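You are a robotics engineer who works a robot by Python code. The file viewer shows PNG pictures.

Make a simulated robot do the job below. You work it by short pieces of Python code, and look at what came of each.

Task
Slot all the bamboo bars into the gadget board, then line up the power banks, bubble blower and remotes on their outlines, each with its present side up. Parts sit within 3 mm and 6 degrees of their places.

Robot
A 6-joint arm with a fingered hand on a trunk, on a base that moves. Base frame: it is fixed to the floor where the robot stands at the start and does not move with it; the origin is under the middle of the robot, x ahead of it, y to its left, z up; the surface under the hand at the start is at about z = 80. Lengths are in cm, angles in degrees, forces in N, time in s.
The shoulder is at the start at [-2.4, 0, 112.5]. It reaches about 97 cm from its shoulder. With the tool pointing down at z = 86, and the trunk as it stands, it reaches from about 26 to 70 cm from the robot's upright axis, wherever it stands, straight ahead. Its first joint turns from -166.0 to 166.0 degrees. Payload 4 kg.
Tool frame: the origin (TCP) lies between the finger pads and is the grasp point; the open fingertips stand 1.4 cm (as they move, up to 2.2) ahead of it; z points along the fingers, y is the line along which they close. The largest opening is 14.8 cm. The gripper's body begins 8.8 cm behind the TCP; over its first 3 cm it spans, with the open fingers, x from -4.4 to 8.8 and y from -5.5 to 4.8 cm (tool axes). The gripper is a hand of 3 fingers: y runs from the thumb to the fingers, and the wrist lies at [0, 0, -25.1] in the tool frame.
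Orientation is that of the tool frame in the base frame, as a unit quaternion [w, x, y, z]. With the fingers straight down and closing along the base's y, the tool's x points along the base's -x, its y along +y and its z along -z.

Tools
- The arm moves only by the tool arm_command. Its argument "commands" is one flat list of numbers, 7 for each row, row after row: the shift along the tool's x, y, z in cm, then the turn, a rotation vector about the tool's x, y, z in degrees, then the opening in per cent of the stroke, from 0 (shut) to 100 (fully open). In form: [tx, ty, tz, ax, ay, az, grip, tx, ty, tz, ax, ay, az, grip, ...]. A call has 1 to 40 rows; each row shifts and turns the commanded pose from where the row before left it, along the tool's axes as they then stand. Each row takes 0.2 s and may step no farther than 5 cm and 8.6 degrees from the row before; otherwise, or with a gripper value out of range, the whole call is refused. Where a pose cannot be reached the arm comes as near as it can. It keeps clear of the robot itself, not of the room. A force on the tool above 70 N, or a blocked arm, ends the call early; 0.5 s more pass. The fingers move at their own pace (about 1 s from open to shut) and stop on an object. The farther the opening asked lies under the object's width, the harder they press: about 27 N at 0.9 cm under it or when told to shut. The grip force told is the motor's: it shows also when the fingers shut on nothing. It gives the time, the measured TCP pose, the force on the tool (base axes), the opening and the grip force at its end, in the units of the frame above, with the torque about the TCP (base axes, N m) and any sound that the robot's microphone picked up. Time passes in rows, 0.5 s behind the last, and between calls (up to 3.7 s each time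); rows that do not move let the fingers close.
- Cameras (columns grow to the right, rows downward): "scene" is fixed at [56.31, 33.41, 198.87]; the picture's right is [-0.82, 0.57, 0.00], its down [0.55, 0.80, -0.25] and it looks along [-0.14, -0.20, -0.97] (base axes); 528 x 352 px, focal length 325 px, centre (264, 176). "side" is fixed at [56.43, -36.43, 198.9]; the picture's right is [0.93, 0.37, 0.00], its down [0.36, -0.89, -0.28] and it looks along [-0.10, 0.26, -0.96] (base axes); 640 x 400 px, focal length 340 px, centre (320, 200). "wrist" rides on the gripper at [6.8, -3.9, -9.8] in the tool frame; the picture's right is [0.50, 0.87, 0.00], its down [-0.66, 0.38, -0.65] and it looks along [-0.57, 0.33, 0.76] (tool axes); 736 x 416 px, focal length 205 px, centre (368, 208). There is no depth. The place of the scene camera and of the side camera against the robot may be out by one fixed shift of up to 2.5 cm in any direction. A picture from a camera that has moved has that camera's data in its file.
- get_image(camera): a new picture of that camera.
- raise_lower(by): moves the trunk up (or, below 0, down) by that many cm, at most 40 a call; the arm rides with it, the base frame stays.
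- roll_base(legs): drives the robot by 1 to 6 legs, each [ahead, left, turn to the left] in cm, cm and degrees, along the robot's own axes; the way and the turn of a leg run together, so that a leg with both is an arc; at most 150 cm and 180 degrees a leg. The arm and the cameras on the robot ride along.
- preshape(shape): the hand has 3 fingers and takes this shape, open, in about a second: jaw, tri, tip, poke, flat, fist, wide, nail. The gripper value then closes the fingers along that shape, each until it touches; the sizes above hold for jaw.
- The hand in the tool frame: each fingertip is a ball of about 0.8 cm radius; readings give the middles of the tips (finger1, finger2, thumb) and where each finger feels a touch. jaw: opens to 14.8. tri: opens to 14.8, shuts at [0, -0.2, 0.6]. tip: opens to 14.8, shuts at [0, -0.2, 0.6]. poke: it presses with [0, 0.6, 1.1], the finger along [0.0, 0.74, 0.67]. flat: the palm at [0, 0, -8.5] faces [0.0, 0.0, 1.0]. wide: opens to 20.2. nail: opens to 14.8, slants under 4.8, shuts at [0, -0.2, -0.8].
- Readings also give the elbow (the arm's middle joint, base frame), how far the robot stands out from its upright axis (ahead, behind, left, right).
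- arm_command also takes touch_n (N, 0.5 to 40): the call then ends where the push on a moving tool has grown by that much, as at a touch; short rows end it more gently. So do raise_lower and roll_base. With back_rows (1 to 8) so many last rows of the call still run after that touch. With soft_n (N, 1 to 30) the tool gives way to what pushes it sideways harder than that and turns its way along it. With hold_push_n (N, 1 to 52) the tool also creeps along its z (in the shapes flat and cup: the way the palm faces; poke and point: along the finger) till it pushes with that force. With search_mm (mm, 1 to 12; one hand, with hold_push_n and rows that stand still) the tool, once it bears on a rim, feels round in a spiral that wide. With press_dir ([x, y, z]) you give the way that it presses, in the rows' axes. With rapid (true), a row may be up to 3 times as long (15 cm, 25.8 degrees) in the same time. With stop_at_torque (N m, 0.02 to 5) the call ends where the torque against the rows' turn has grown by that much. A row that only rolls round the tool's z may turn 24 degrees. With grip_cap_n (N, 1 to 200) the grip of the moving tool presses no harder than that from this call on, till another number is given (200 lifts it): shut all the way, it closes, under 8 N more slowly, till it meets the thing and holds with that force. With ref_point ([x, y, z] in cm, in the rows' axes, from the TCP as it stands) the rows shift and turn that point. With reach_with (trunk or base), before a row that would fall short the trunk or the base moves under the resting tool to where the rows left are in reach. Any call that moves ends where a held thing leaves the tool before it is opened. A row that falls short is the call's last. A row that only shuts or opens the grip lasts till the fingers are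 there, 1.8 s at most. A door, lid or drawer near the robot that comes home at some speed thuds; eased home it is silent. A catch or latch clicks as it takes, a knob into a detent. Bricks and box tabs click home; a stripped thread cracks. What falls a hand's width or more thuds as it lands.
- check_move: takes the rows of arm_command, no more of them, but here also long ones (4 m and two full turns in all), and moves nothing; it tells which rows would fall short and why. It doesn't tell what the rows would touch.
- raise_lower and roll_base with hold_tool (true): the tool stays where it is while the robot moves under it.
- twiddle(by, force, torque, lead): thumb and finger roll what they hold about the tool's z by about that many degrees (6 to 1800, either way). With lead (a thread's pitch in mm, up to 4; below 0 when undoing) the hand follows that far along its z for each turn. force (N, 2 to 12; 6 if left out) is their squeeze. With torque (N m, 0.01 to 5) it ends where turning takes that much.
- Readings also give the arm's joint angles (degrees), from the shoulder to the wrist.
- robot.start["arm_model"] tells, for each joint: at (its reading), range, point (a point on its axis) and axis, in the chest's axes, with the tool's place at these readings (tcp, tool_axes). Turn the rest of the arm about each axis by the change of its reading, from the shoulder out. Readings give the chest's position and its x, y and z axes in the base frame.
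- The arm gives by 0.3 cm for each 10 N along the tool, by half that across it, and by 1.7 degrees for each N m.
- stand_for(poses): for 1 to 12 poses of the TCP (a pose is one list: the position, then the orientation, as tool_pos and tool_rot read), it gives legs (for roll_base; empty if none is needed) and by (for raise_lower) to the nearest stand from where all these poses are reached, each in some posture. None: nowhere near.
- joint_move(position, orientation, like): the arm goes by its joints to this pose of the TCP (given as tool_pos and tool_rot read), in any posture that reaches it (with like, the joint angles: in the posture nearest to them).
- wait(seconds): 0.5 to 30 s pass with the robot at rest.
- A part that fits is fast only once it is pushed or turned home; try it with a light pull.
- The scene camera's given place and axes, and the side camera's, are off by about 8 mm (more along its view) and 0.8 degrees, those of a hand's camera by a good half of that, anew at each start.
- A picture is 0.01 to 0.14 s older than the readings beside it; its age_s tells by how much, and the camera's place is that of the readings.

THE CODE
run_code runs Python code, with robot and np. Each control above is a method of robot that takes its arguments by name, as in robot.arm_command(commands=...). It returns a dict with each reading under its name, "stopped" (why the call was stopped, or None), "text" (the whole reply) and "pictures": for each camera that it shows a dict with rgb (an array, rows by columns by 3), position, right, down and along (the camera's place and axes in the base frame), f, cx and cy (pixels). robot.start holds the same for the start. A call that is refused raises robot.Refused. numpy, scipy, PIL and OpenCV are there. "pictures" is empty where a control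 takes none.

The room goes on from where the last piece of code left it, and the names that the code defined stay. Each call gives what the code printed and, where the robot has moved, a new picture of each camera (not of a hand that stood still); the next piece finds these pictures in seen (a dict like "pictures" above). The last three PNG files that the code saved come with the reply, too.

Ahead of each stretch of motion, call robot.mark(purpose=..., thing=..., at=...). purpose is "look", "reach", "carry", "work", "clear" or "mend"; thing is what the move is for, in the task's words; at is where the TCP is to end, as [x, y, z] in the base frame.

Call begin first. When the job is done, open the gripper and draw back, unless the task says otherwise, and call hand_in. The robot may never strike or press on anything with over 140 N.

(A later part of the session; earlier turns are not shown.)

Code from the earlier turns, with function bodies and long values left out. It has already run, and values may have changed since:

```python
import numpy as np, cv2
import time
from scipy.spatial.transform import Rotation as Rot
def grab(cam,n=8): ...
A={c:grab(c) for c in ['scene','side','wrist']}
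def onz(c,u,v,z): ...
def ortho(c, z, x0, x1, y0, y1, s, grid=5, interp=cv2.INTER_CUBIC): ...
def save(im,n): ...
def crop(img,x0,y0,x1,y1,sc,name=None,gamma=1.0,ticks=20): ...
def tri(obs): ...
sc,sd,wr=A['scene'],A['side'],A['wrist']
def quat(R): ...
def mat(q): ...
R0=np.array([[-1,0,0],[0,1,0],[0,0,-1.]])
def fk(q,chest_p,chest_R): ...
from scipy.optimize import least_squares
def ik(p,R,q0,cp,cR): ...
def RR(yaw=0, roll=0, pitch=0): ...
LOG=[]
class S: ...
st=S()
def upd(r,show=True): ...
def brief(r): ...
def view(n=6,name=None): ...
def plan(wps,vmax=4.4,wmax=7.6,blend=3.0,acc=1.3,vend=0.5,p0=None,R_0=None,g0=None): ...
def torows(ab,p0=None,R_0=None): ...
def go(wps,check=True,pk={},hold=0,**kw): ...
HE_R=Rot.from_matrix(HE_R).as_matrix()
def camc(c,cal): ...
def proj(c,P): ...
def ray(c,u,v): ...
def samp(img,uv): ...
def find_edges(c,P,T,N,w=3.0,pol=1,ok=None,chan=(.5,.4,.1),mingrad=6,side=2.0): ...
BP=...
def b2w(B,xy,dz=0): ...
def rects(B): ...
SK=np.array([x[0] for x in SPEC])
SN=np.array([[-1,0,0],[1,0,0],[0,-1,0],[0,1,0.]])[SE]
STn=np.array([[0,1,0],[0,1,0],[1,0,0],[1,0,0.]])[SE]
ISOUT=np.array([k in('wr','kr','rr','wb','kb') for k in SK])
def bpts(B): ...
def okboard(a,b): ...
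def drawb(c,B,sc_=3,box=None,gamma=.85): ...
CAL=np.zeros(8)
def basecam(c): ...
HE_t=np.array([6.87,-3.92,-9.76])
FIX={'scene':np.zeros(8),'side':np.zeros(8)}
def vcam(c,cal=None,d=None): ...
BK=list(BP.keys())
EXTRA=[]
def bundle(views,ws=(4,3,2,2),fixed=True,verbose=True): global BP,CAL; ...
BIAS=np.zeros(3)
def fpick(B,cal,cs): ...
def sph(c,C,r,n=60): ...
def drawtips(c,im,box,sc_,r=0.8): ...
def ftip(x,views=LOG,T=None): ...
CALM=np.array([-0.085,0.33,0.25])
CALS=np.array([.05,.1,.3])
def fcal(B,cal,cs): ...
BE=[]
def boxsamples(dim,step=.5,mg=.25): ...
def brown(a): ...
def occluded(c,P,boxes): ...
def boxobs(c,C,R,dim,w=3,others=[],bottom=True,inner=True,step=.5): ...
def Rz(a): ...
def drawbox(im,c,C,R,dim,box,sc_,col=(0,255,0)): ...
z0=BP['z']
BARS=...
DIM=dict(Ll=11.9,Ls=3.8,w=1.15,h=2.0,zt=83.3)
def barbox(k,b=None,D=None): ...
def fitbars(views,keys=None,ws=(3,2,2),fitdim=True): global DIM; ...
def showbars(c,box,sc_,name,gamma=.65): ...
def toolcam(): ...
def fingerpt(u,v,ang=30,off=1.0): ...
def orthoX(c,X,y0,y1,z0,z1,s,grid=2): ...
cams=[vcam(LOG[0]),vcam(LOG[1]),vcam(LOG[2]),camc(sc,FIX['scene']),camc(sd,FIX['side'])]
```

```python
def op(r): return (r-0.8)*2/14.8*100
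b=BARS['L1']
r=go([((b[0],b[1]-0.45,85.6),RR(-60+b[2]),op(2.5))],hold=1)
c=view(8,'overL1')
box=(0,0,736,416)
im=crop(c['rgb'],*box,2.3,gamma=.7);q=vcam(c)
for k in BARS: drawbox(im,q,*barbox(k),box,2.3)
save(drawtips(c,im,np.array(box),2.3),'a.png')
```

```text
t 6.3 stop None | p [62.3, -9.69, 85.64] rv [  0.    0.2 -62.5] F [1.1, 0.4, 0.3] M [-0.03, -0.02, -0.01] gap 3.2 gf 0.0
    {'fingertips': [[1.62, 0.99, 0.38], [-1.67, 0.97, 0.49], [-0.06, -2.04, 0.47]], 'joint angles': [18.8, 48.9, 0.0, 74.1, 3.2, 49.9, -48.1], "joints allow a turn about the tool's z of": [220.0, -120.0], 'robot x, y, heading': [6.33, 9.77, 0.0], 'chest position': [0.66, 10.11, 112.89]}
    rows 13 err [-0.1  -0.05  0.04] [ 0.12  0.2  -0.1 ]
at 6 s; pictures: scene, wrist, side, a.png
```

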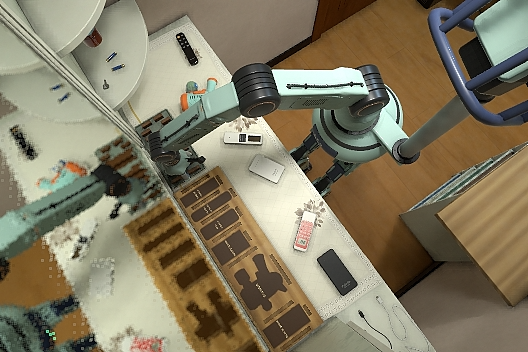

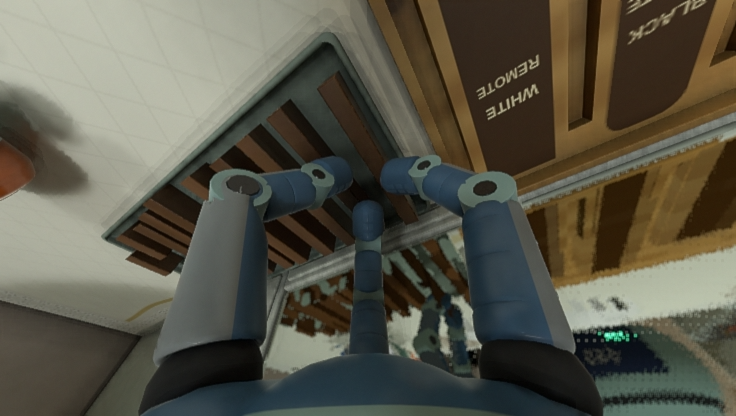

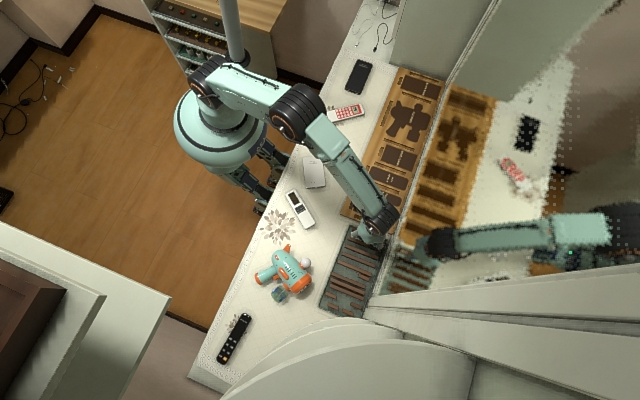

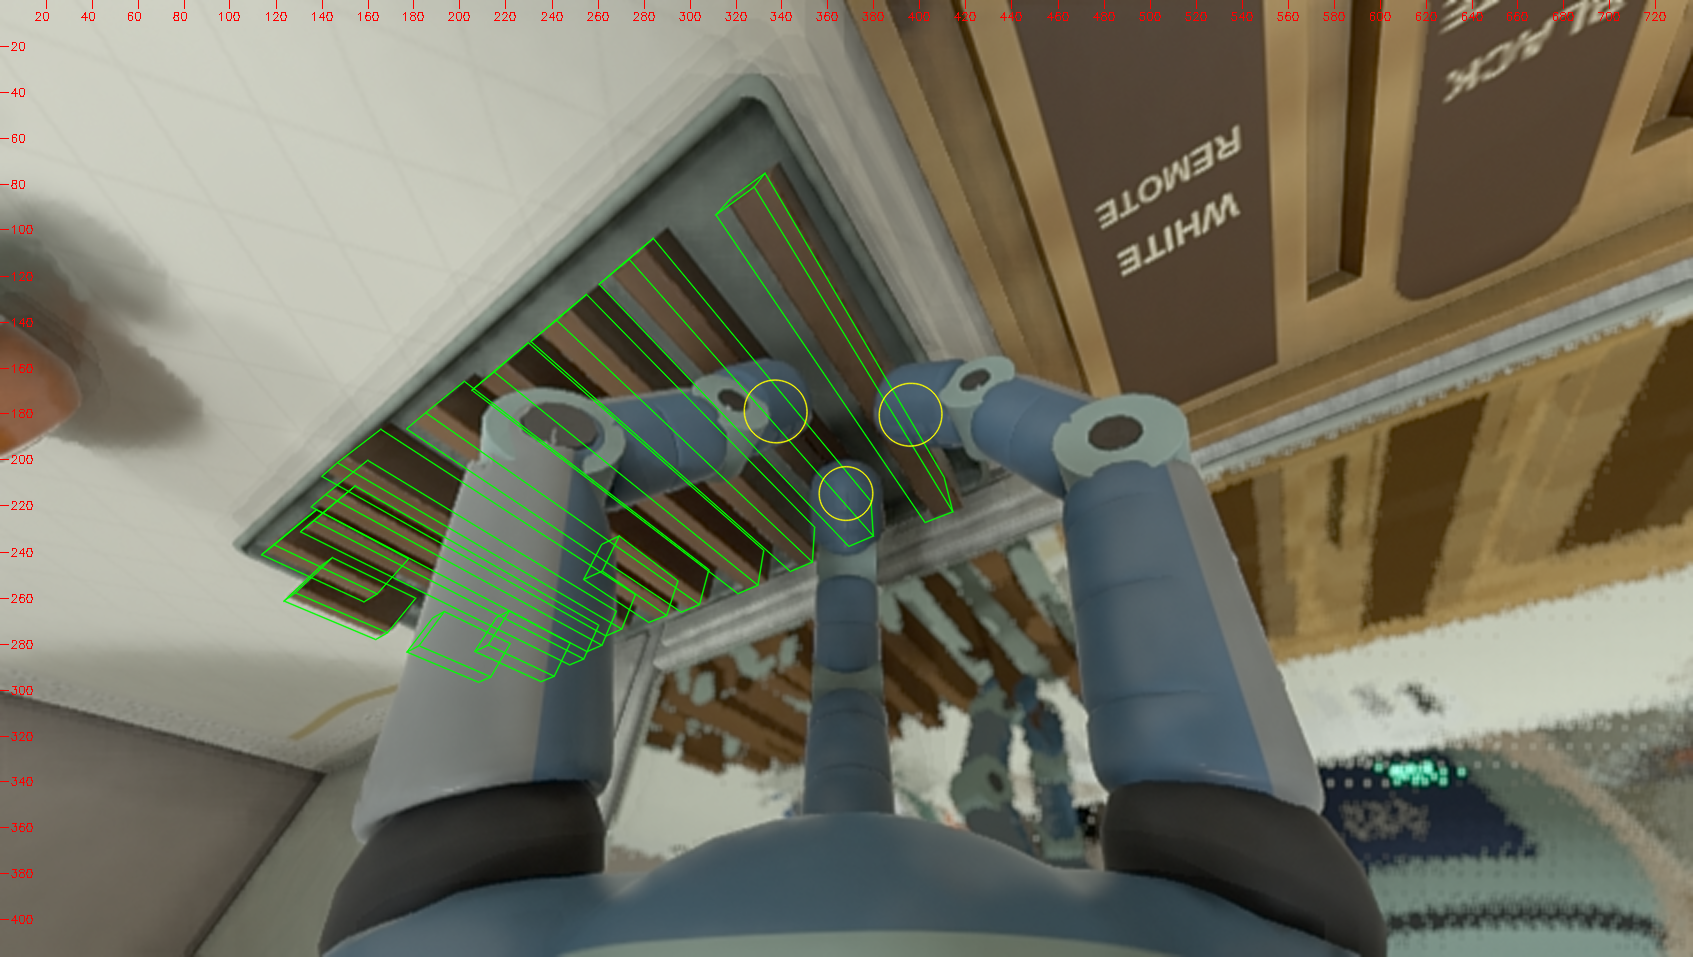

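```python
from scipy.sparse import lil_matrix
def rob(e): return np.sign(e)*np.sqrt(2*(np.sqrt(1+e*e)-1))
for c in LOG: c['bars']=list(BARS)
CALM=np.array([-0.085,0.33,0.25]);CALS=np.array([.4,.4,.3])
def bundle(views,ws=(3,2),verbose=True,usebars=True,lockcal=False):
    global CAL,BP,DIM
    DK=list(DIM)
    for w in ws:
        Pw=bpts(BP); obs=[];bobs=[]
        cams=[vcam(c) for c in views]+[camc(A[k],FIX[k]) for k in FIX]
        nv=len(views)
        for j,c in enumerate(cams):
            isf=j>=nv
            t=proj(c,Pw+STn*.1)-proj(c,Pw);t/=np.linalg.norm(t,axis=1)[:,None]
            dn=proj(c,Pw+SN*0.1)-proj(c,Pw); pxw=np.abs(dn[:,0]*t[:,1]-dn[:,1]*t[:,0])*10
            ww=2 if isf else (w if 'fitted' not in c else 2)
            m,n,good=find_edges(c,Pw,STn,SN,w=ww,ok=okboard,side=1.5)
            good&=np.where(ISOUT,pxw>1.8,pxw>(2.2 if isf else 3.0))
            if not isf:
                good&=~np.isin(SK,c.get('skip',[]))
                if c.get('occ'): good&=~occluded(c,Pw+[0,0,.03],c['occ'])
                if 'mask' in c: good&=~c['mask'][np.clip(m[:,1].astype(int),0,415),np.clip(m[:,0].astype(int),0,735)]
                if usebars and c.get('bars'):
                    for k in c['bars']:
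                        if np.linalg.norm(barbox(k)[0]-c['position'])>60: continue
                        o=boxobs(c,*barbox(k),w=ww,others=[barbox(o) for o in c['bars'] if o!=k]+list(c.get('occ',[])),step=.8)
                        if len(o[0])>3: bobs.append((j,k,o))
            obs.append((m[good],n[good],good))
        keys=list(BARS);nb=len(BK)
        x0=np.r_[[BP[k] for k in BK],CAL,FIX['scene'],FIX['side'],BIAS,[DIM[k] for k in DK],np.concatenate([BARS[k] for k in keys]),np.concatenate([c.get('d',np.zeros(6)) for c in views])]
        o1=nb+8+16+3;o2=o1+5;o3=o2+3*len(keys)
        bc=[basecam(c) for c in views]
        def unpack(x): return dict(zip(BK,x[:nb])),x[nb:nb+8],x[nb+8:nb+24].reshape(2,8),x[nb+24:o1],dict(zip(DK,x[o1:o2])),x[o2:o3].reshape(-1,3),x[o3:].reshape(-1,6)
        cache={}
        def getcam(j,cal,d):
            key=(j,cal.tobytes(),d.tobytes())
            if key not in cache: cache[key]=vcam(views[j],cal,d)
            return cache[key]
        def f(x,parts=False):
            B,cal,fx,bias,D,bs,ds=unpack(x);Pw=bpts(B);res=[]
            cs=[getcam(j,cal,d) for j,d in enumerate(ds)]+[camc(A[k],fx[i]) for i,k in enumerate(FIX)]
            for j,(c,(m,n,g)) in enumerate(zip(cs,obs)):
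                e=np.sum((proj(c,Pw[g])-m)*n,1)-(bias[0] if j<nv else bias[1+j-nv])
                res.append(e/np.where(ISOUT[g],.4,.6))
            if parts: return res
            bx={k:barbox(k,bs[i],D) for i,k in enumerate(keys)} if bobs else {}
            for j,k,(U,m,n,g) in bobs:
                C,R,dim=bx[k];res.append(np.sum((proj(cs[j],C+(U*np.array(dim)/2)@R.T)-m)*n,1)/.6)
            res=[rob(np.concatenate(res))]
            res+=[cal[3:]/np.array([.4,.4,.4,.003,.003]),(cal[:3]-CALM)/CALS,(ds/np.array([.05,.05,.05,.08,.08,.08])).ravel(),(fx/np.array([1.5,1.5,2,.8,.8,.8,.003,.01])).ravel(),(x[:nb]-x0[:nb])/2.,bias/.3,(x[o1:o3]-x0[o1:o3])/2]
            for fn in EXTRA: res.append(fn(B,cal,cs))
            return np.concatenate(res)
        r=least_squares(f,x0,x_scale='jac',max_nfev=6)
        BP,CAL,fx,bias,DIM,bs,ds=unpack(r.x);BIAS[:]=bias
        for c,d in zip(views,ds): c['d']=d
        for k,b in zip(keys,bs): BARS[k]=list(b)
        FIX['scene'],FIX['side']=fx
    for c in views: c['fitted']=True
    if verbose:
        print('n',[int(o[2].sum()) for o in obs],'med',[round(float(np.median(np.abs(e))),2) if len(e) else None for e in f(r.x,True)])
        print('CAL',CAL.round(3),'tool',(HE_t+HE_R@CAL[:3]).round(2),'bias',BIAS.round(2));print('ds',ds.round(2))
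        print({k:round(float(v),2) for k,v in BP.items()});print({k:round(float(v),2) for k,v in DIM.items()})
        print({k:np.round(v,2).tolist() for k,v in BARS.items()})
for c in LOG[:3]: c['fitted']=True
save(drawb(vcam(LOG[3]),BP,4,(360,0,736,210)),'b.png')
pick=[(3,486.5,173,'wr',1,0),(3,555,157.5,'wr',1,1),(3,568.5,131,'s1',1,0),(3,592,120.5,'s1',1,1)]
EXTRA[:]=[fpick]
t=time.time();bundle(LOG,ws=(1.5,),verbose=False);EXTRA[:]=[];LOG[3].pop('fitted')
bundle(LOG,ws=(3,2));print(time.time()-t)
c=LOG[3];box=(150,0,700,300)
im=drawb(vcam(c),BP,3,box,gamma=.7);q=vcam(c)
for k in ['L1','L2','L3']: drawbox(im,q,*barbox(k),box,3)
save(drawtips(c,im,np.array(box),3),'a.png')
```

```text
n [247, 387, 368, 90, 565, 506] med [0.21, 0.2, 0.26, 0.24, 0.2, 0.2]
CAL [ 0.181  0.562  0.419 -0.125  0.161  0.02  -0.001  0.001] tool [ 6.35 -3.42 -9.81] bias [ 0.14 -0.    0.08]
ds [[-0.08 -0.06 -0.06  0.12  0.13 -0.08]
 [-0.01  0.04 -0.06  0.09  0.07 -0.02]
 [ 0.09  0.02 -0.07  0.08  0.12  0.04]
 [ 0.01 -0.    0.18 -0.42  0.09  0.06]]
{'z': 81.84, 'yaw': -0.09, 'xb': 69.54, 'wr0': -2.24, 'wr1': 2.22, 'wrx': 54.5, 'kr0': 5.08, 'kr1': 8.87, 'krx': 53.0, 'rr0': 11.71, 'rr1': 16.74, 'rrx': 55.01, 'wb0': 19.76, 'wb1': 27.12, 'wbx': 57.34, 'kb0': 52.32, 'kb1': 59.25, 'kbx': 54.32, 'sx0': 55.59, 'sx1': 67.78, 'sw': 1.32, 's0': -3.7, 's1': 3.64, 's2': 10.26, 's3': 18.19, 's4': 28.62, 's5': 50.7, 's6': 60.71, 'tl': 3.94, 't0x': 53.42, 't0y': -0.02, 't1x': 51.92, 't1y': 6.95, 't2x': 53.93, 't2y': 14.16, 't3x': 56.23, 't3y': 23.36, 't4x': 53.24, 't4y': 55.73, 't5x': 53.08, 't5y': 39.62}
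{'Ll': 12.12, 'Ls': 3.8, 'w': 1.12, 'h': 1.97, 'zt': 82.81}
{'L1': [62.96, -8.71, -2.33], 'L2': [62.5, -12.12, -0.11], 'L3': [62.51, -15.01, -0.31], 'L4': [62.5, -17.9, -0.26], 'L5': [62.16, -21.03, -0.41], 'L6': [61.6, -25.56, -0.62], 'L7': [62.08, -27.56, -0.6], 'L8': [62.45, -29.43, -0.7], 'S1': [66.12, -22.86, -2.04], 'S2': [58.01, -32.24, -1.84], 'S3': [66.93, -32.34, -1.07], 'S4': [59.84, -35.17, -1.35], 'S5': [65.1, -35.22, -1.36]}
5.17574405670166
at 6 s; pictures: b.png, a.png
```

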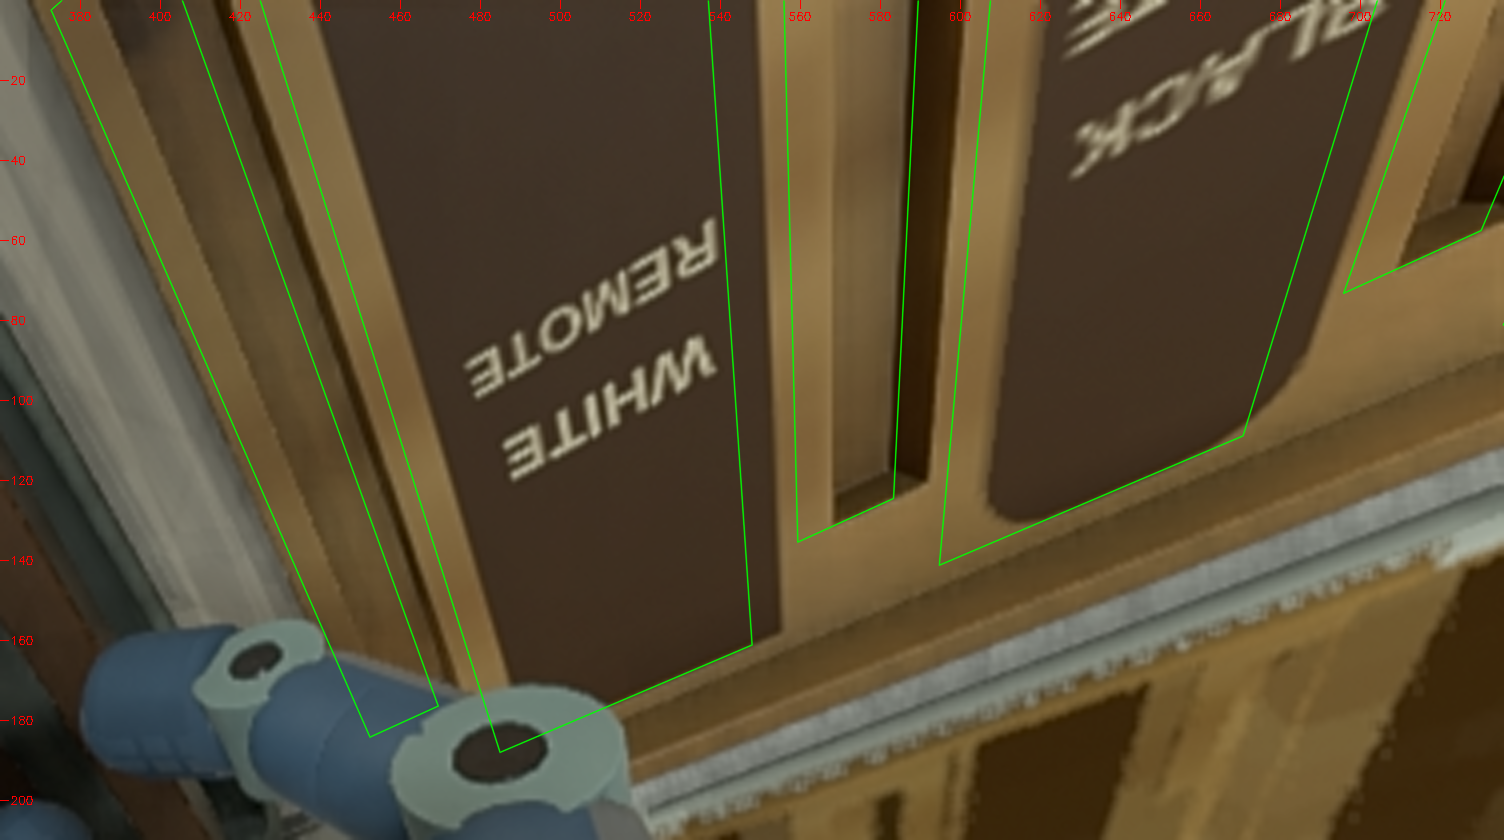

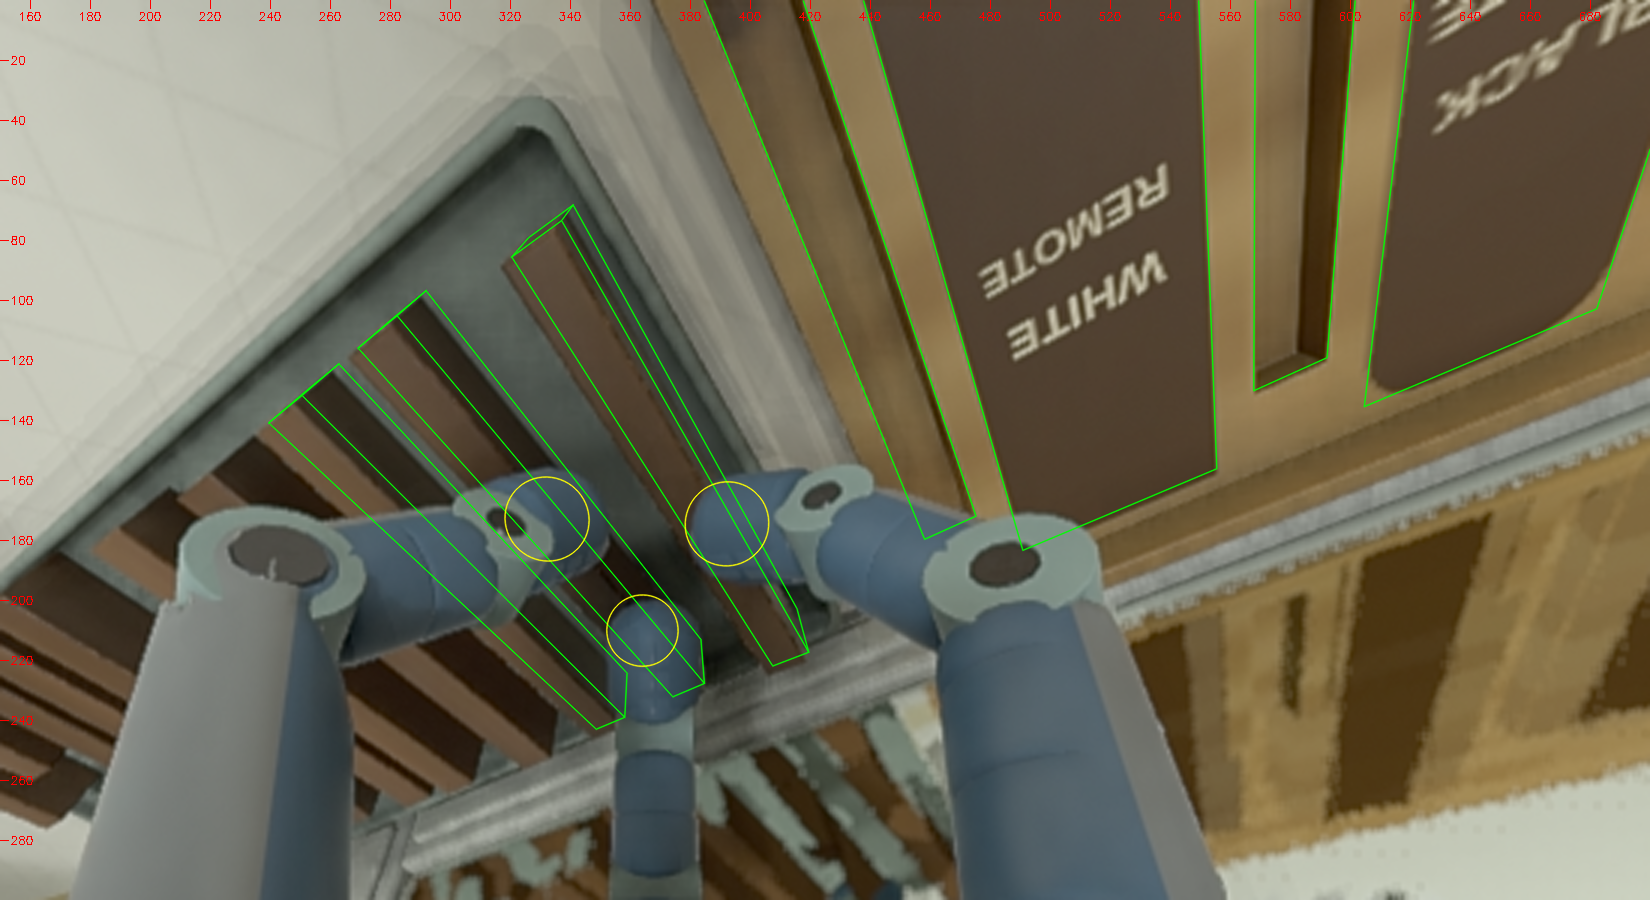

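```python
CALM=np.array([-0.084,0.32,0.85]);CALS=np.array([.05,.15,.2])
newCAL=np.array([-0.084,0.32,0.85,0.04,0.236,0.174,0,0])
oldCAL=np.array([-0.084,0.299,0.145,0.04,0.236,0.174,0,0])
dv=R0@HE_R@(newCAL[:3]-oldCAL[:3]);print(dv)
BP={'z': 82.04, 'yaw': -0.24, 'xb': 69.03, 'wr0': -2.75, 'wr1': 1.68, 'wrx': 54.12, 'kr0': 4.47, 'kr1': 8.31, 'krx': 52.61, 'rr0': 11.08, 'rr1': 16.1, 'rrx': 54.59, 'wb0': 19.06, 'wb1': 26.4, 'wbx': 56.89, 'kb0': 51.42, 'kb1': 58.33, 'kbx': 53.86, 'sx0': 55.18, 'sx1': 67.25, 'sw': 1.33, 's0': -4.18, 's1': 3.09, 's2': 9.66, 's3': 17.54, 's4': 27.89, 's5': 49.81, 's6': 59.76, 'tl': 3.94, 't0x': 53.06, 't0y': -0.55, 't1x': 51.56, 't1y': 6.37, 't2x': 53.53, 't2y': 13.54, 't3x': 55.8, 't3y': 22.65, 't4x': 52.83, 't4y': 54.81, 't5x': 52.66, 't5y': 38.8}
for k in BP:
    if k=='z': BP[k]+=dv[2]
    elif k in('yaw','sw','tl'): pass
    elif 'x' in k: BP[k]+=dv[0]
    else: BP[k]+=dv[1]
BARS={'L1':[62.4,-9.19,-2.42],'L2':[61.95,-12.56,-.21],'L3':[61.95,-15.43,-.34],'L4':[61.93,-18.28,-.35],'L5':[61.6,-21.37,-.46],'L6':[61.05,-25.86,-.53],'L7':[61.49,-27.83,-.51],'L8':[61.86,-29.7,-.54],'S1':[65.51,-23.2,-2.8],'S2':[57.5,-32.53,-1.44],'S3':[66.29,-32.58,-.89],'S4':[59.3,-35.46,-.75],'S5':[64.47,-35.47,-.76]}
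for k in BARS: BARS[k][0]+=dv[0];BARS[k][1]+=dv[1]
DIM={'Ll': 11.98, 'Ls': 3.75, 'w': 1.12, 'h': 1.96, 'zt': 83.13+dv[2]}
CAL=newCAL.copy()
for c in LOG: c['d']=np.zeros(6)
LOG[3].pop('fitted')
bundle(LOG,ws=(4,3,2))
c=LOG[3];box=(150,0,700,300)
im=drawb(vcam(c),BP,3,box,gamma=.7);q=vcam(c)
for k in ['L1','L2','L3']: drawbox(im,q,*barbox(k),box,3)
save(drawtips(c,im,np.array(box),3,r=1.0),'a.png')
```

```text
[ 0.41306012  0.23790018 -0.51985656]
n [249, 397, 370, 102, 548, 505] med [0.19, 0.2, 0.18, 0.12, 0.17, 0.19]
CAL [-0.075  0.3    0.818  0.014  0.224  0.176  0.     0.   ] tool [ 6.17 -3.6  -9.34] bias [ 0.14 -0.01  0.07]
ds [[-0.01 -0.02 -0.03  0.06  0.02 -0.01]
 [ 0.01  0.02  0.    0.02 -0.   -0.01]
 [-0.01 -0.    0.02 -0.01  0.06 -0.  ]
 [ 0.01  0.    0.01 -0.09  0.02  0.03]]
{'z': 81.48, 'yaw': -0.24, 'xb': 69.48, 'wr0': -2.48, 'wr1': 1.94, 'wrx': 54.55, 'kr0': 4.79, 'kr1': 8.58, 'krx': 53.04, 'rr0': 11.39, 'rr1': 16.38, 'rrx': 55.04, 'wb0': 19.39, 'wb1': 26.71, 'wbx': 57.35, 'kb0': 51.8, 'kb1': 58.7, 'kbx': 54.32, 'sx0': 55.63, 'sx1': 67.68, 'sw': 1.31, 's0': -3.93, 's1': 3.35, 's2': 9.93, 's3': 17.84, 's4': 28.21, 's5': 50.18, 's6': 59.27, 'tl': 3.92, 't0x': 53.47, 't0y': -0.29, 't1x': 51.97, 't1y': 6.66, 't2x': 53.96, 't2y': 13.84, 't3x': 56.25, 't3y': 22.97, 't4x': 53.27, 't4y': 55.19, 't5x': 53.1, 't5y': 39.16}
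{'Ll': 11.95, 'Ls': 3.73, 'w': 1.13, 'h': 1.98, 'zt': 82.63}
{'L1': [62.79, -9.01, -2.36], 'L2': [62.33, -12.32, -0.29], 'L3': [62.32, -15.18, -0.45], 'L4': [62.32, -18.03, -0.24], 'L5': [61.98, -21.13, -0.38], 'L6': [61.42, -25.63, -0.61], 'L7': [61.88, -27.6, -0.59], 'L8': [62.25, -29.45, -0.62], 'S1': [65.89, -22.94, -2.22], 'S2': [57.89, -32.27, -1.41], 'S3': [66.68, -32.33, -0.87], 'S4': [59.69, -35.19, -0.78], 'S5': [64.86, -35.21, -1.06]}
at 6 s; pictures: a.png
```

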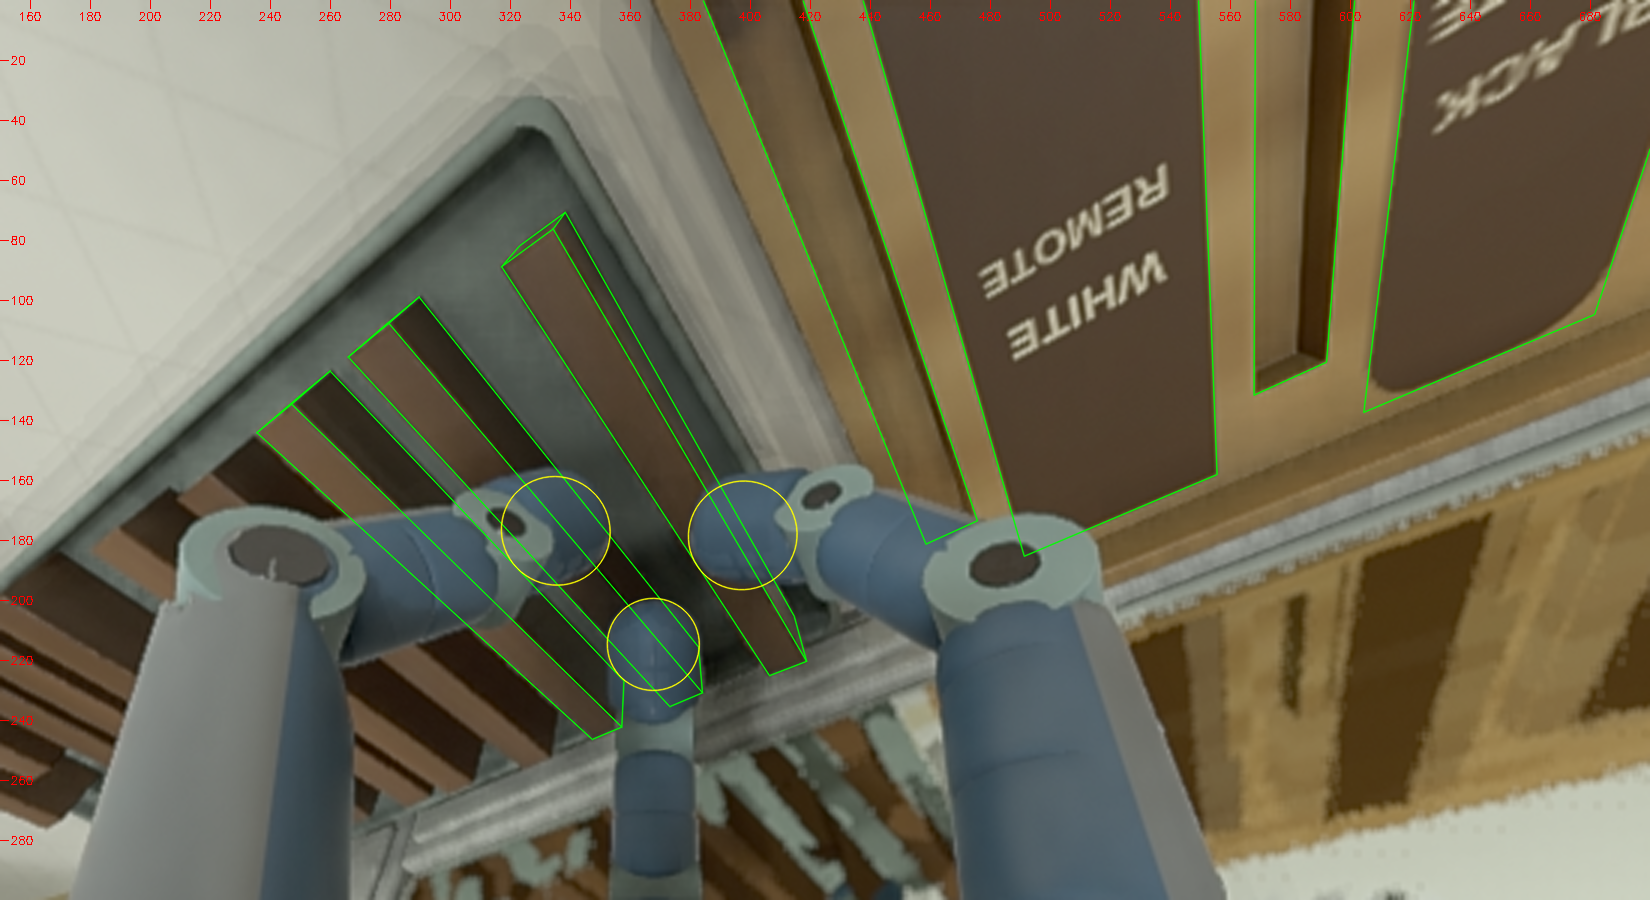

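```python
BP['s6']=60.13
q=vcam(LOG[3]);cor=b2w(BP,[BP['sx1'],BP['s1']+BP['sw']/2]);d=ray(q,582.5,117.5);t=((cor-q['position'])[:2]@d[:2])/(d[:2]@d[:2]);print('slot floor',q['position']+t*d,cor)
print('DIP',fingerpt(424,165),'PIP',fingerpt(485,188,off=1.15),fingerpt(319,174,270),fingerpt(243,185,270,1.15))
def truepose(c):
    """tool pose as refined by the picture"""
    q=vcam(c);tc=toolcam()
    Mq=np.stack([q['right'],q['down'],q['along']],1);Mt=np.stack([tc['right'],tc['down'],tc['along']],1)
    R=Mq@Mt.T;return q['position']-R@tc['position'],R
def sync(c):
    st.p,st.R=truepose(c);print('   pose',st.p.round(2),Rot.from_matrix(st.R@R0.T).as_rotvec(degrees=True).round(2))
sync(LOG[3])
b=BARS['L1'];R=RR(-60+b[2])
g=np.array([b[0],b[1],0])+Rz(b[2])@[0,-0.48,0]
r=go([((g[0],g[1],84.4),R,30),((g[0],g[1],82.65),R,30)],touch_n=4,pk=dict(vmax=.8,wmax=3,blend=.5))
c=view(6,'atL1');save(crop(c['rgb'],230,40,520,280,5,gamma=.65),'a.png')
```

```text
slot floor [67.7178915   3.95742488 80.72809199] [67.69945977  3.97893976 81.47608587]
DIP (np.float64(3.47), np.float64(-1.15)) PIP (np.float64(4.86), np.float64(-4.1)) (np.float64(3.06), np.float64(-1.53)) (np.float64(5.12), np.float64(-4.06))
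   pose [62.29 -9.66 85.7 ] [ -0.12   0.15 -62.46]
t 8.0 stop None | p [62.63, -9.61, 82.84] rv [ -0.1   0.1 -62.5] F [-0.3, -0.2, -0.3] M [0.01, 0.0, -0.04] gap 4.34 gf 0.0
    {'fingertips': [[2.66, 1.48, 0.59], [-2.62, 1.53, 0.55], [0.01, -2.95, 0.57]], 'joint angles': [18.3, 52.4, 0.0, 72.4, 3.2, 48.1, -47.8], "joints allow a turn about the tool's z of": [220.0, -120.0], 'robot x, y, heading': [6.33, 9.77, 0.0], 'chest position': [0.65, 10.11, 112.89]}
    rows 5 err [-0.14 -0.12  0.19] [-0.04  0.16 -0.15]
at 8 s; pictures: scene, wrist, side, a.png
```

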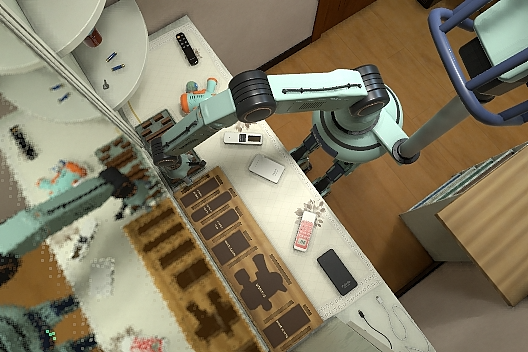

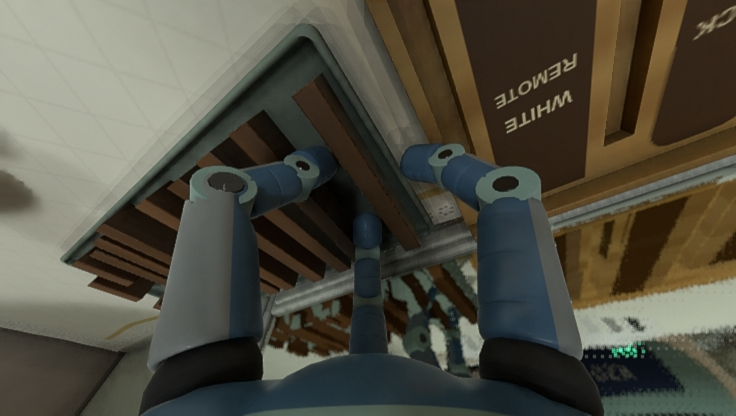

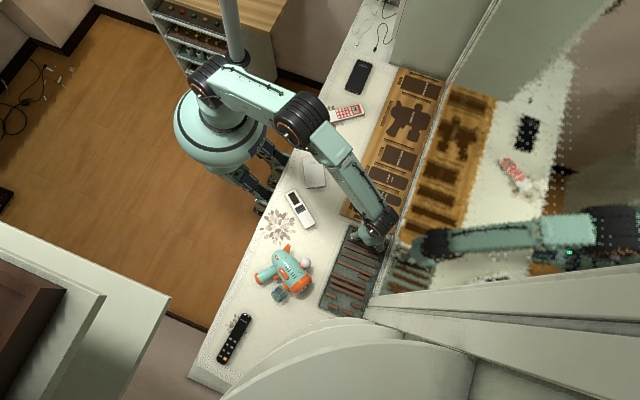

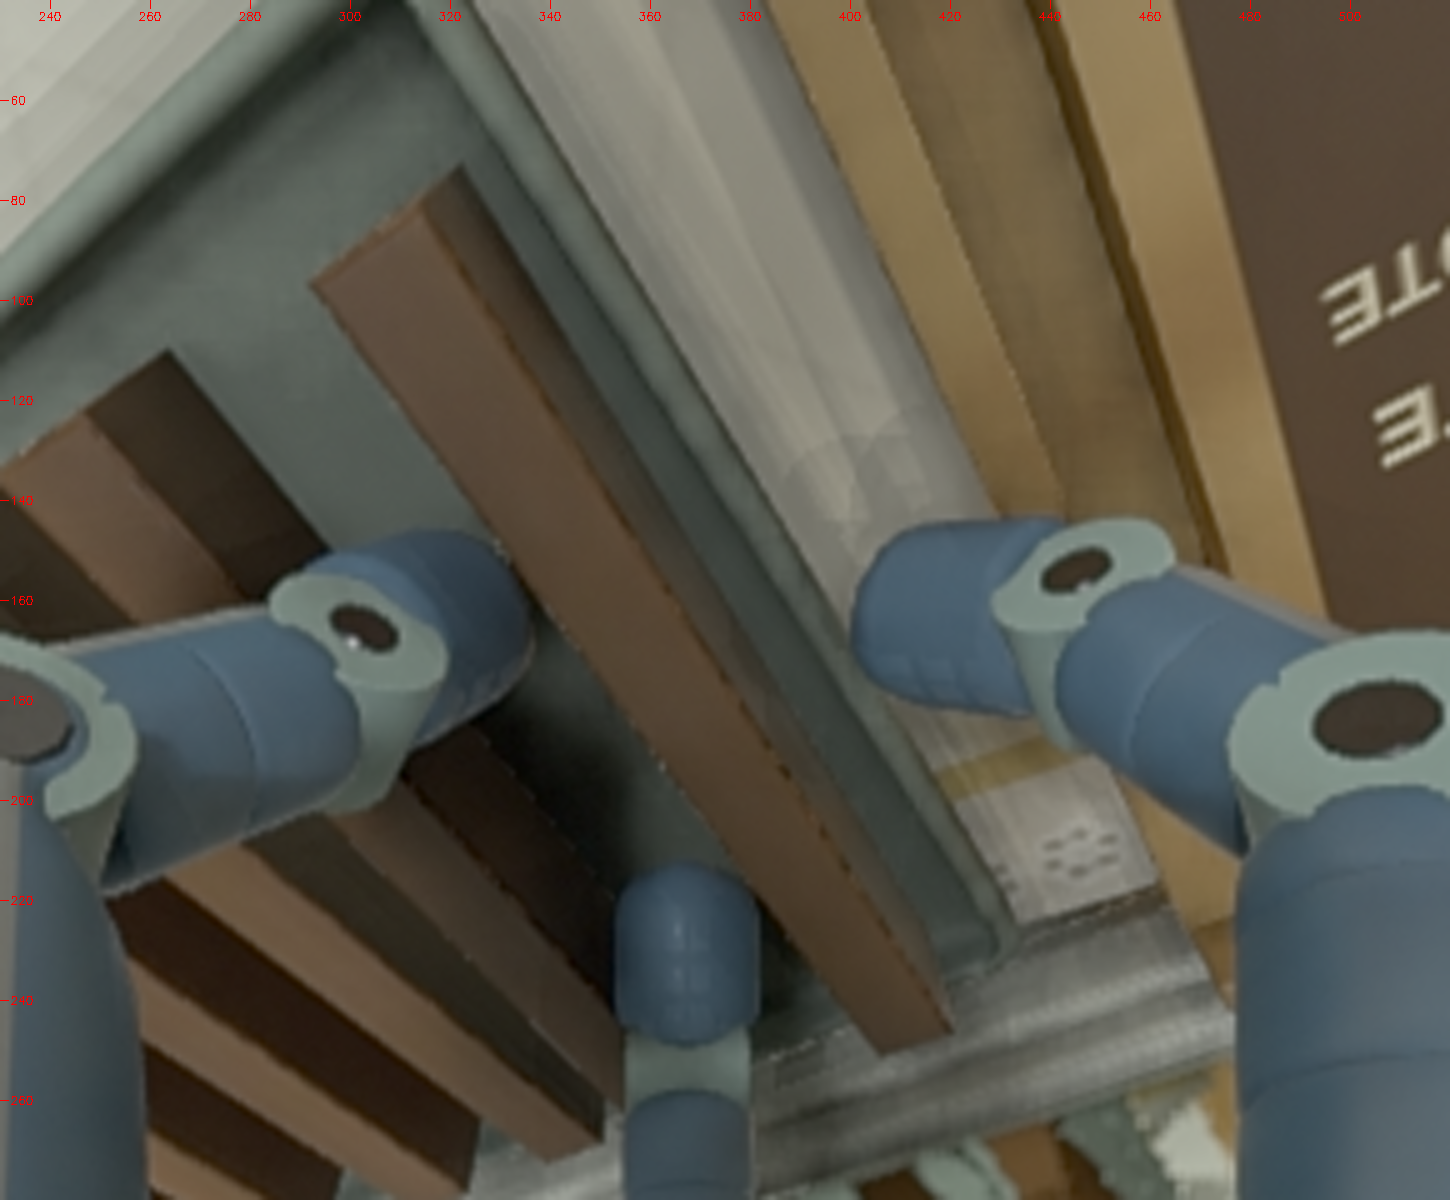

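```python
PLACED={}
def fitview(c,ws=(5,3,2),usebars=[],quiet=False,sp=.07,sr=.1):
    c['d']=np.zeros(6);Pw=bpts(BP)
    occ=list(PLACED.values())+list(c.get('held',[]));c['occ']=occ
    for w in ws:
        q=vcam(c)
        t=proj(q,Pw+STn*.1)-proj(q,Pw);t/=np.linalg.norm(t,axis=1)[:,None]
        dn=proj(q,Pw+SN*0.1)-proj(q,Pw); pxw=np.abs(dn[:,0]*t[:,1]-dn[:,1]*t[:,0])*10
        m,n,g=find_edges(q,Pw,STn,SN,w=w,ok=okboard,side=1.5)
        g&=np.where(ISOUT,pxw>1.8,pxw>3)&~np.isin(SK,list(PLACED))&~occluded(q,Pw+[0,0,.03],occ)
        Ps=[Pw[g]];ms=[m[g]+n[g]*BIAS[0]];ns=[n[g]]
        for k in usebars:
            C,R,dim=barbox(k);U,m,n,_=boxobs(q,C,R,dim,w=w,others=[barbox(o) for o in BARS if o!=k]+occ)
            Ps.append(C+(U*np.array(dim)/2)@R.T);ms.append(m);ns.append(n)
        Pa,ma,na=map(np.concatenate,(Ps,ms,ns))
        f=lambda d:np.r_[rob(np.sum((proj(vcam(c,d=d),Pa)-ma)*na,1)/.6),d/np.array([sp]*3+[sr]*3)]
        c['d']=least_squares(f,c['d'],x_scale=.05).x
    e=np.sum((proj(vcam(c),Pa)-ma)*na,1)
    c['skip']=list(PLACED);c['fitted']=True
    if not quiet: print('   view n',len(e),'med',np.median(np.abs(e)).round(2) if len(e) else None,'d',c['d'].round(2))
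def fitbox(cs,C,R,dim,ws=(6,4,2,2),others=[],sp=(.3,.3,.3),sr=(5,5,5),inner=True):
    """6-dof fit of a box in given cameras; offsets in the box's axes"""
    x=np.zeros(6)
    def pose(x): return C+R@x[:3],R@Rot.from_rotvec(x[3:],degrees=True).as_matrix()
    for w in ws:
        obs=[boxobs(q,*pose(x),dim,w=w,others=others,step=.3,inner=inner) for q in cs]
        def f(x,raw=False):
            C2,R2=pose(x)
            e=np.concatenate([np.sum((proj(q,C2+(U*np.array(dim)/2)@R2.T)-m)*n,1) for q,(U,m,n,g) in zip(cs,obs)])
            return e if raw else np.r_[rob(e/.5),x/np.r_[sp,sr]]
        x=least_squares(f,x,x_scale=[.1]*3+[1]*3).x
    e=f(x,True)
    return pose(x)+(x,len(e),float(np.median(np.abs(e))) if len(e) else 9)
c=LOG[-1];fitview(c,usebars=['L3','L4','L5']);sync(c)
for k in['L1','L2']:
    o=fitbox([vcam(c)],*barbox(k),others=[barbox(x) for x in BARS if x!=k]);print(k,o[2].round(2),o[3:])
print([(st.p+st.R@t).round(2) for t in c['tips']])
```

```text
view n 149 med 0.1 d [ 0.08  0.13 -0.08 -0.02  0.12  0.1 ]
   pose [62.76 -9.43 82.73] [ -0.12   0.21 -62.39]
L1 [-0.01 -0.01  0.05  1.51  0.41 -0.39] (80, 0.11524851358163878)
L2 [ 0.02 -0.41  0.27 -0.31  0.31 -4.96] (39, 0.19574302830338497)
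[array([62.84, -6.38, 82.14]), array([ 65.33, -11.04,  82.17]), array([ 60.14, -10.78,  82.17])]
at 8 s; pictures: none, as the robot has not moved
```

```python
showbars(LOG[-1],(130,60,440,310),5,'a.png',gamma=.6)
```

```text
at 8 s; pictures: a.png
```

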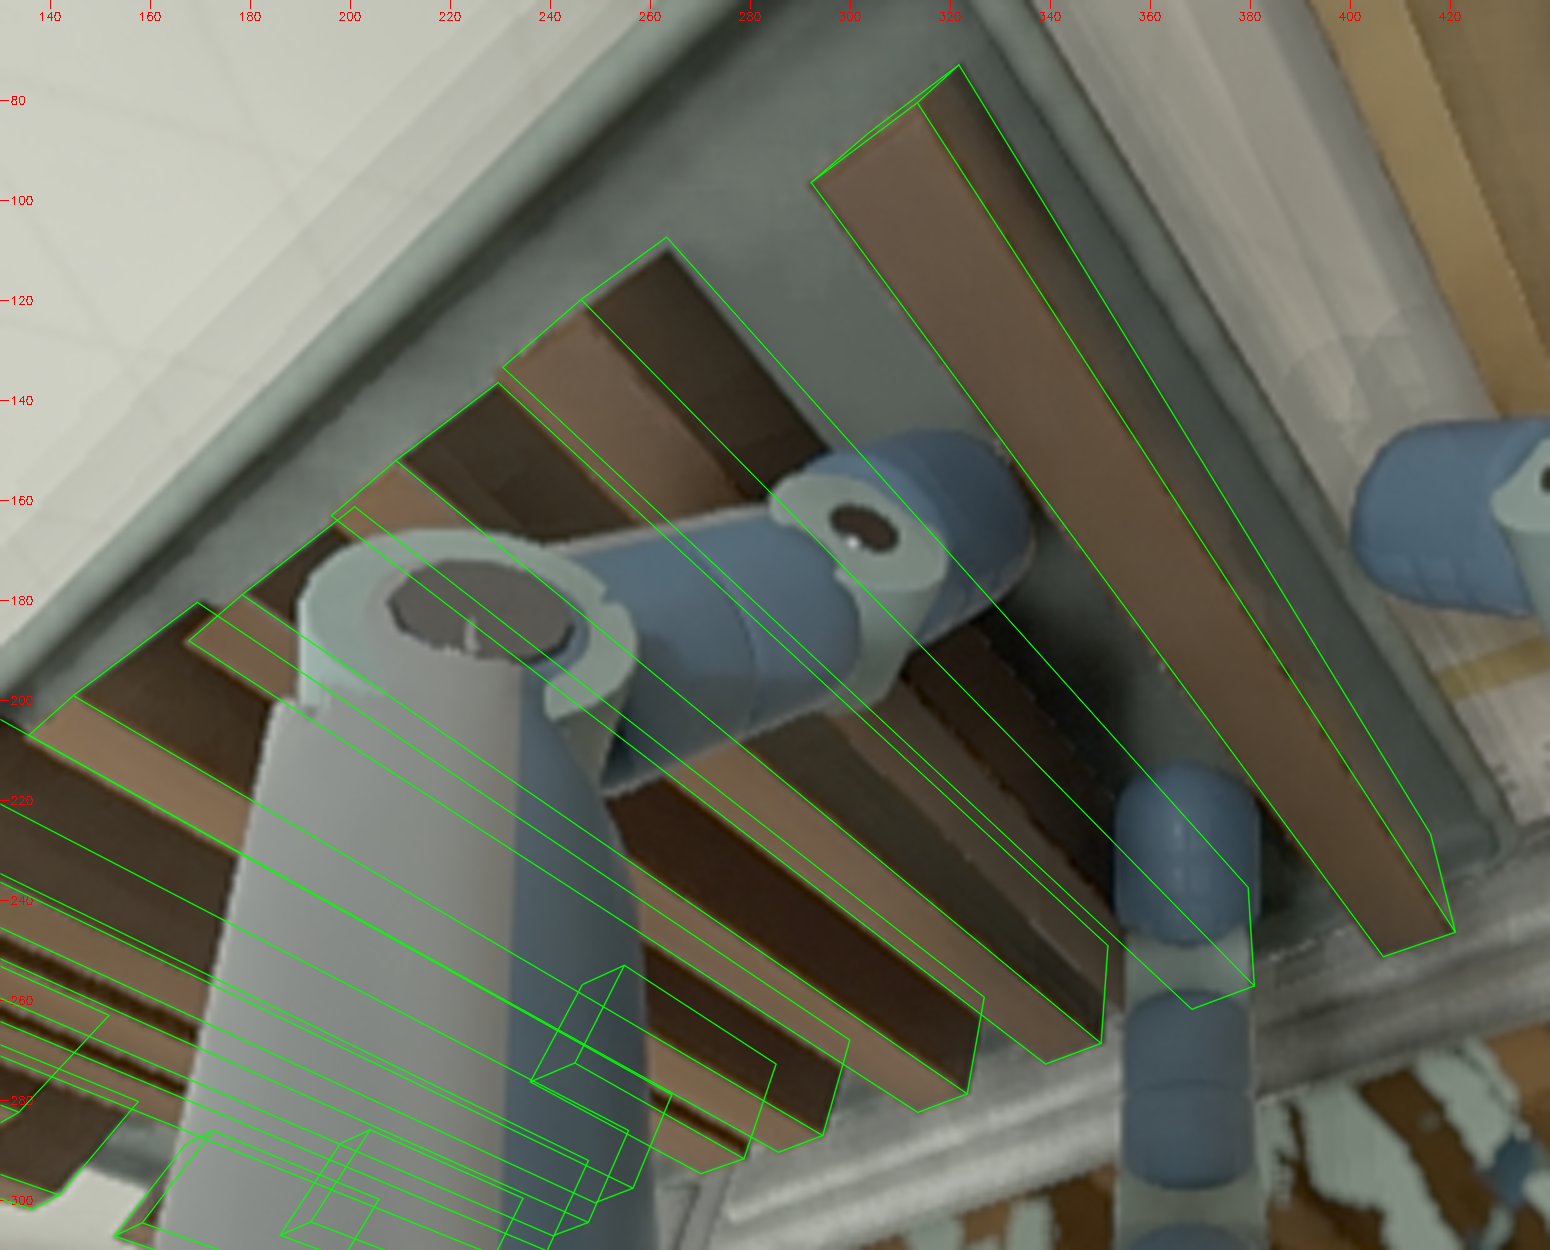

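```python
def grip(g,n=1,**kw):
    p,R=st.p,st.R
    r=robot.arm_command(commands=[0,0,0,0,0,0,float(g)]*n,**kw);st.grip=g;upd(r);return r
r=grip(0,grip_cap_n=8)
print(r['text'])
c=view(6,'gripL1');fitview(c,usebars=['L3','L4','L5']);sync(c)
o=fitbox([vcam(c)],*barbox('L1'));print(o[2].round(2),o[3:])
print([(st.p+st.R@t).round(2) for t in c['tips']])
box=(230,40,520,280);im=crop(c['rgb'],*box,5,gamma=.65);drawbox(im,vcam(c),o[0],o[1],barbox('L1')[2],box,5);save(im,'a.png')
```

```text
t 9.7 stop None | p [62.65, -9.6, 82.84] rv [ -0.1   0.1 -62.5] F [0.1, 0.8, 0.5] M [0.01, 0.03, 0.03] gap 0.56 gf 4.7
    {'mean force': [-0.15, 0.63, 0.31], 'fingertips': [[2.29, 1.3, 0.51], [-0.57, 0.36, 0.69], [0.03, -0.79, 0.77]], 'touch': [[1.95, 1.06, 1.21], None, None], 'joint angles': [18.3, 52.5, 0.0, 72.4, 3.3, 48.2, -47.8], "joints allow a turn about the tool's z of": [220.0, -120.0], 'robot x, y, heading': [6.33, 9.77, 0.0], 'chest position': [0.66, 10.12, 112.89]}
time_s: 9.7
tool_pos: [62.65, -9.6, 82.84]
tool_rot: [-0.001, 0.519, 0.855, -0.001]
contact_force: [0.1, 0.8, 0.5]
mean force: [-0.15, 0.63, 0.31]
moment: [0.01, 0.03, 0.03]
finger_gap: 0.56
finger_force: 4.7
shape: jaw
fingertips: [[2.29, 1.3, 0.51], [-0.57, 0.36, 0.69], [0.03, -0.79, 0.77]]
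touch: [[1.95, 1.06, 1.21], -, -]
joint angles: [18.3, 52.5, 0.0, 72.4, 3.3, 48.2, -47.8]
elbow: [36.22, -0.15, 127.71]
joints allow a turn about the tool's z of: [220.0, -120.0]
trunk travel left (down, up): [-27.5, 4.2]
robot x, y, heading: [6.33, 9.77, 0.0]
stands out: [62.5, 27.8, 35.1, 26.0]
chest position: [0.66, 10.12, 112.89]
chest axes: [[0.9912, 0.0, -0.1322], [0.0, 1.0, -0.0001], [0.1322, 0.0001, 0.9912]]
   view n 149 med 0.2 d [ 0.09  0.12 -0.05 -0.11  0.18  0.08]
   pose [62.8  -9.43 82.76] [ -0.22   0.24 -62.41]
[-0.03  0.11  0.01  1.    0.07  0.36] (32, 0.07231072069784046)
[array([62.89, -6.8 , 82.25]), array([63.38, -9.77, 82.07]), array([62.09, -9.77, 82.  ])]
at 10 s; pictures: scene, wrist, side, a.png
```

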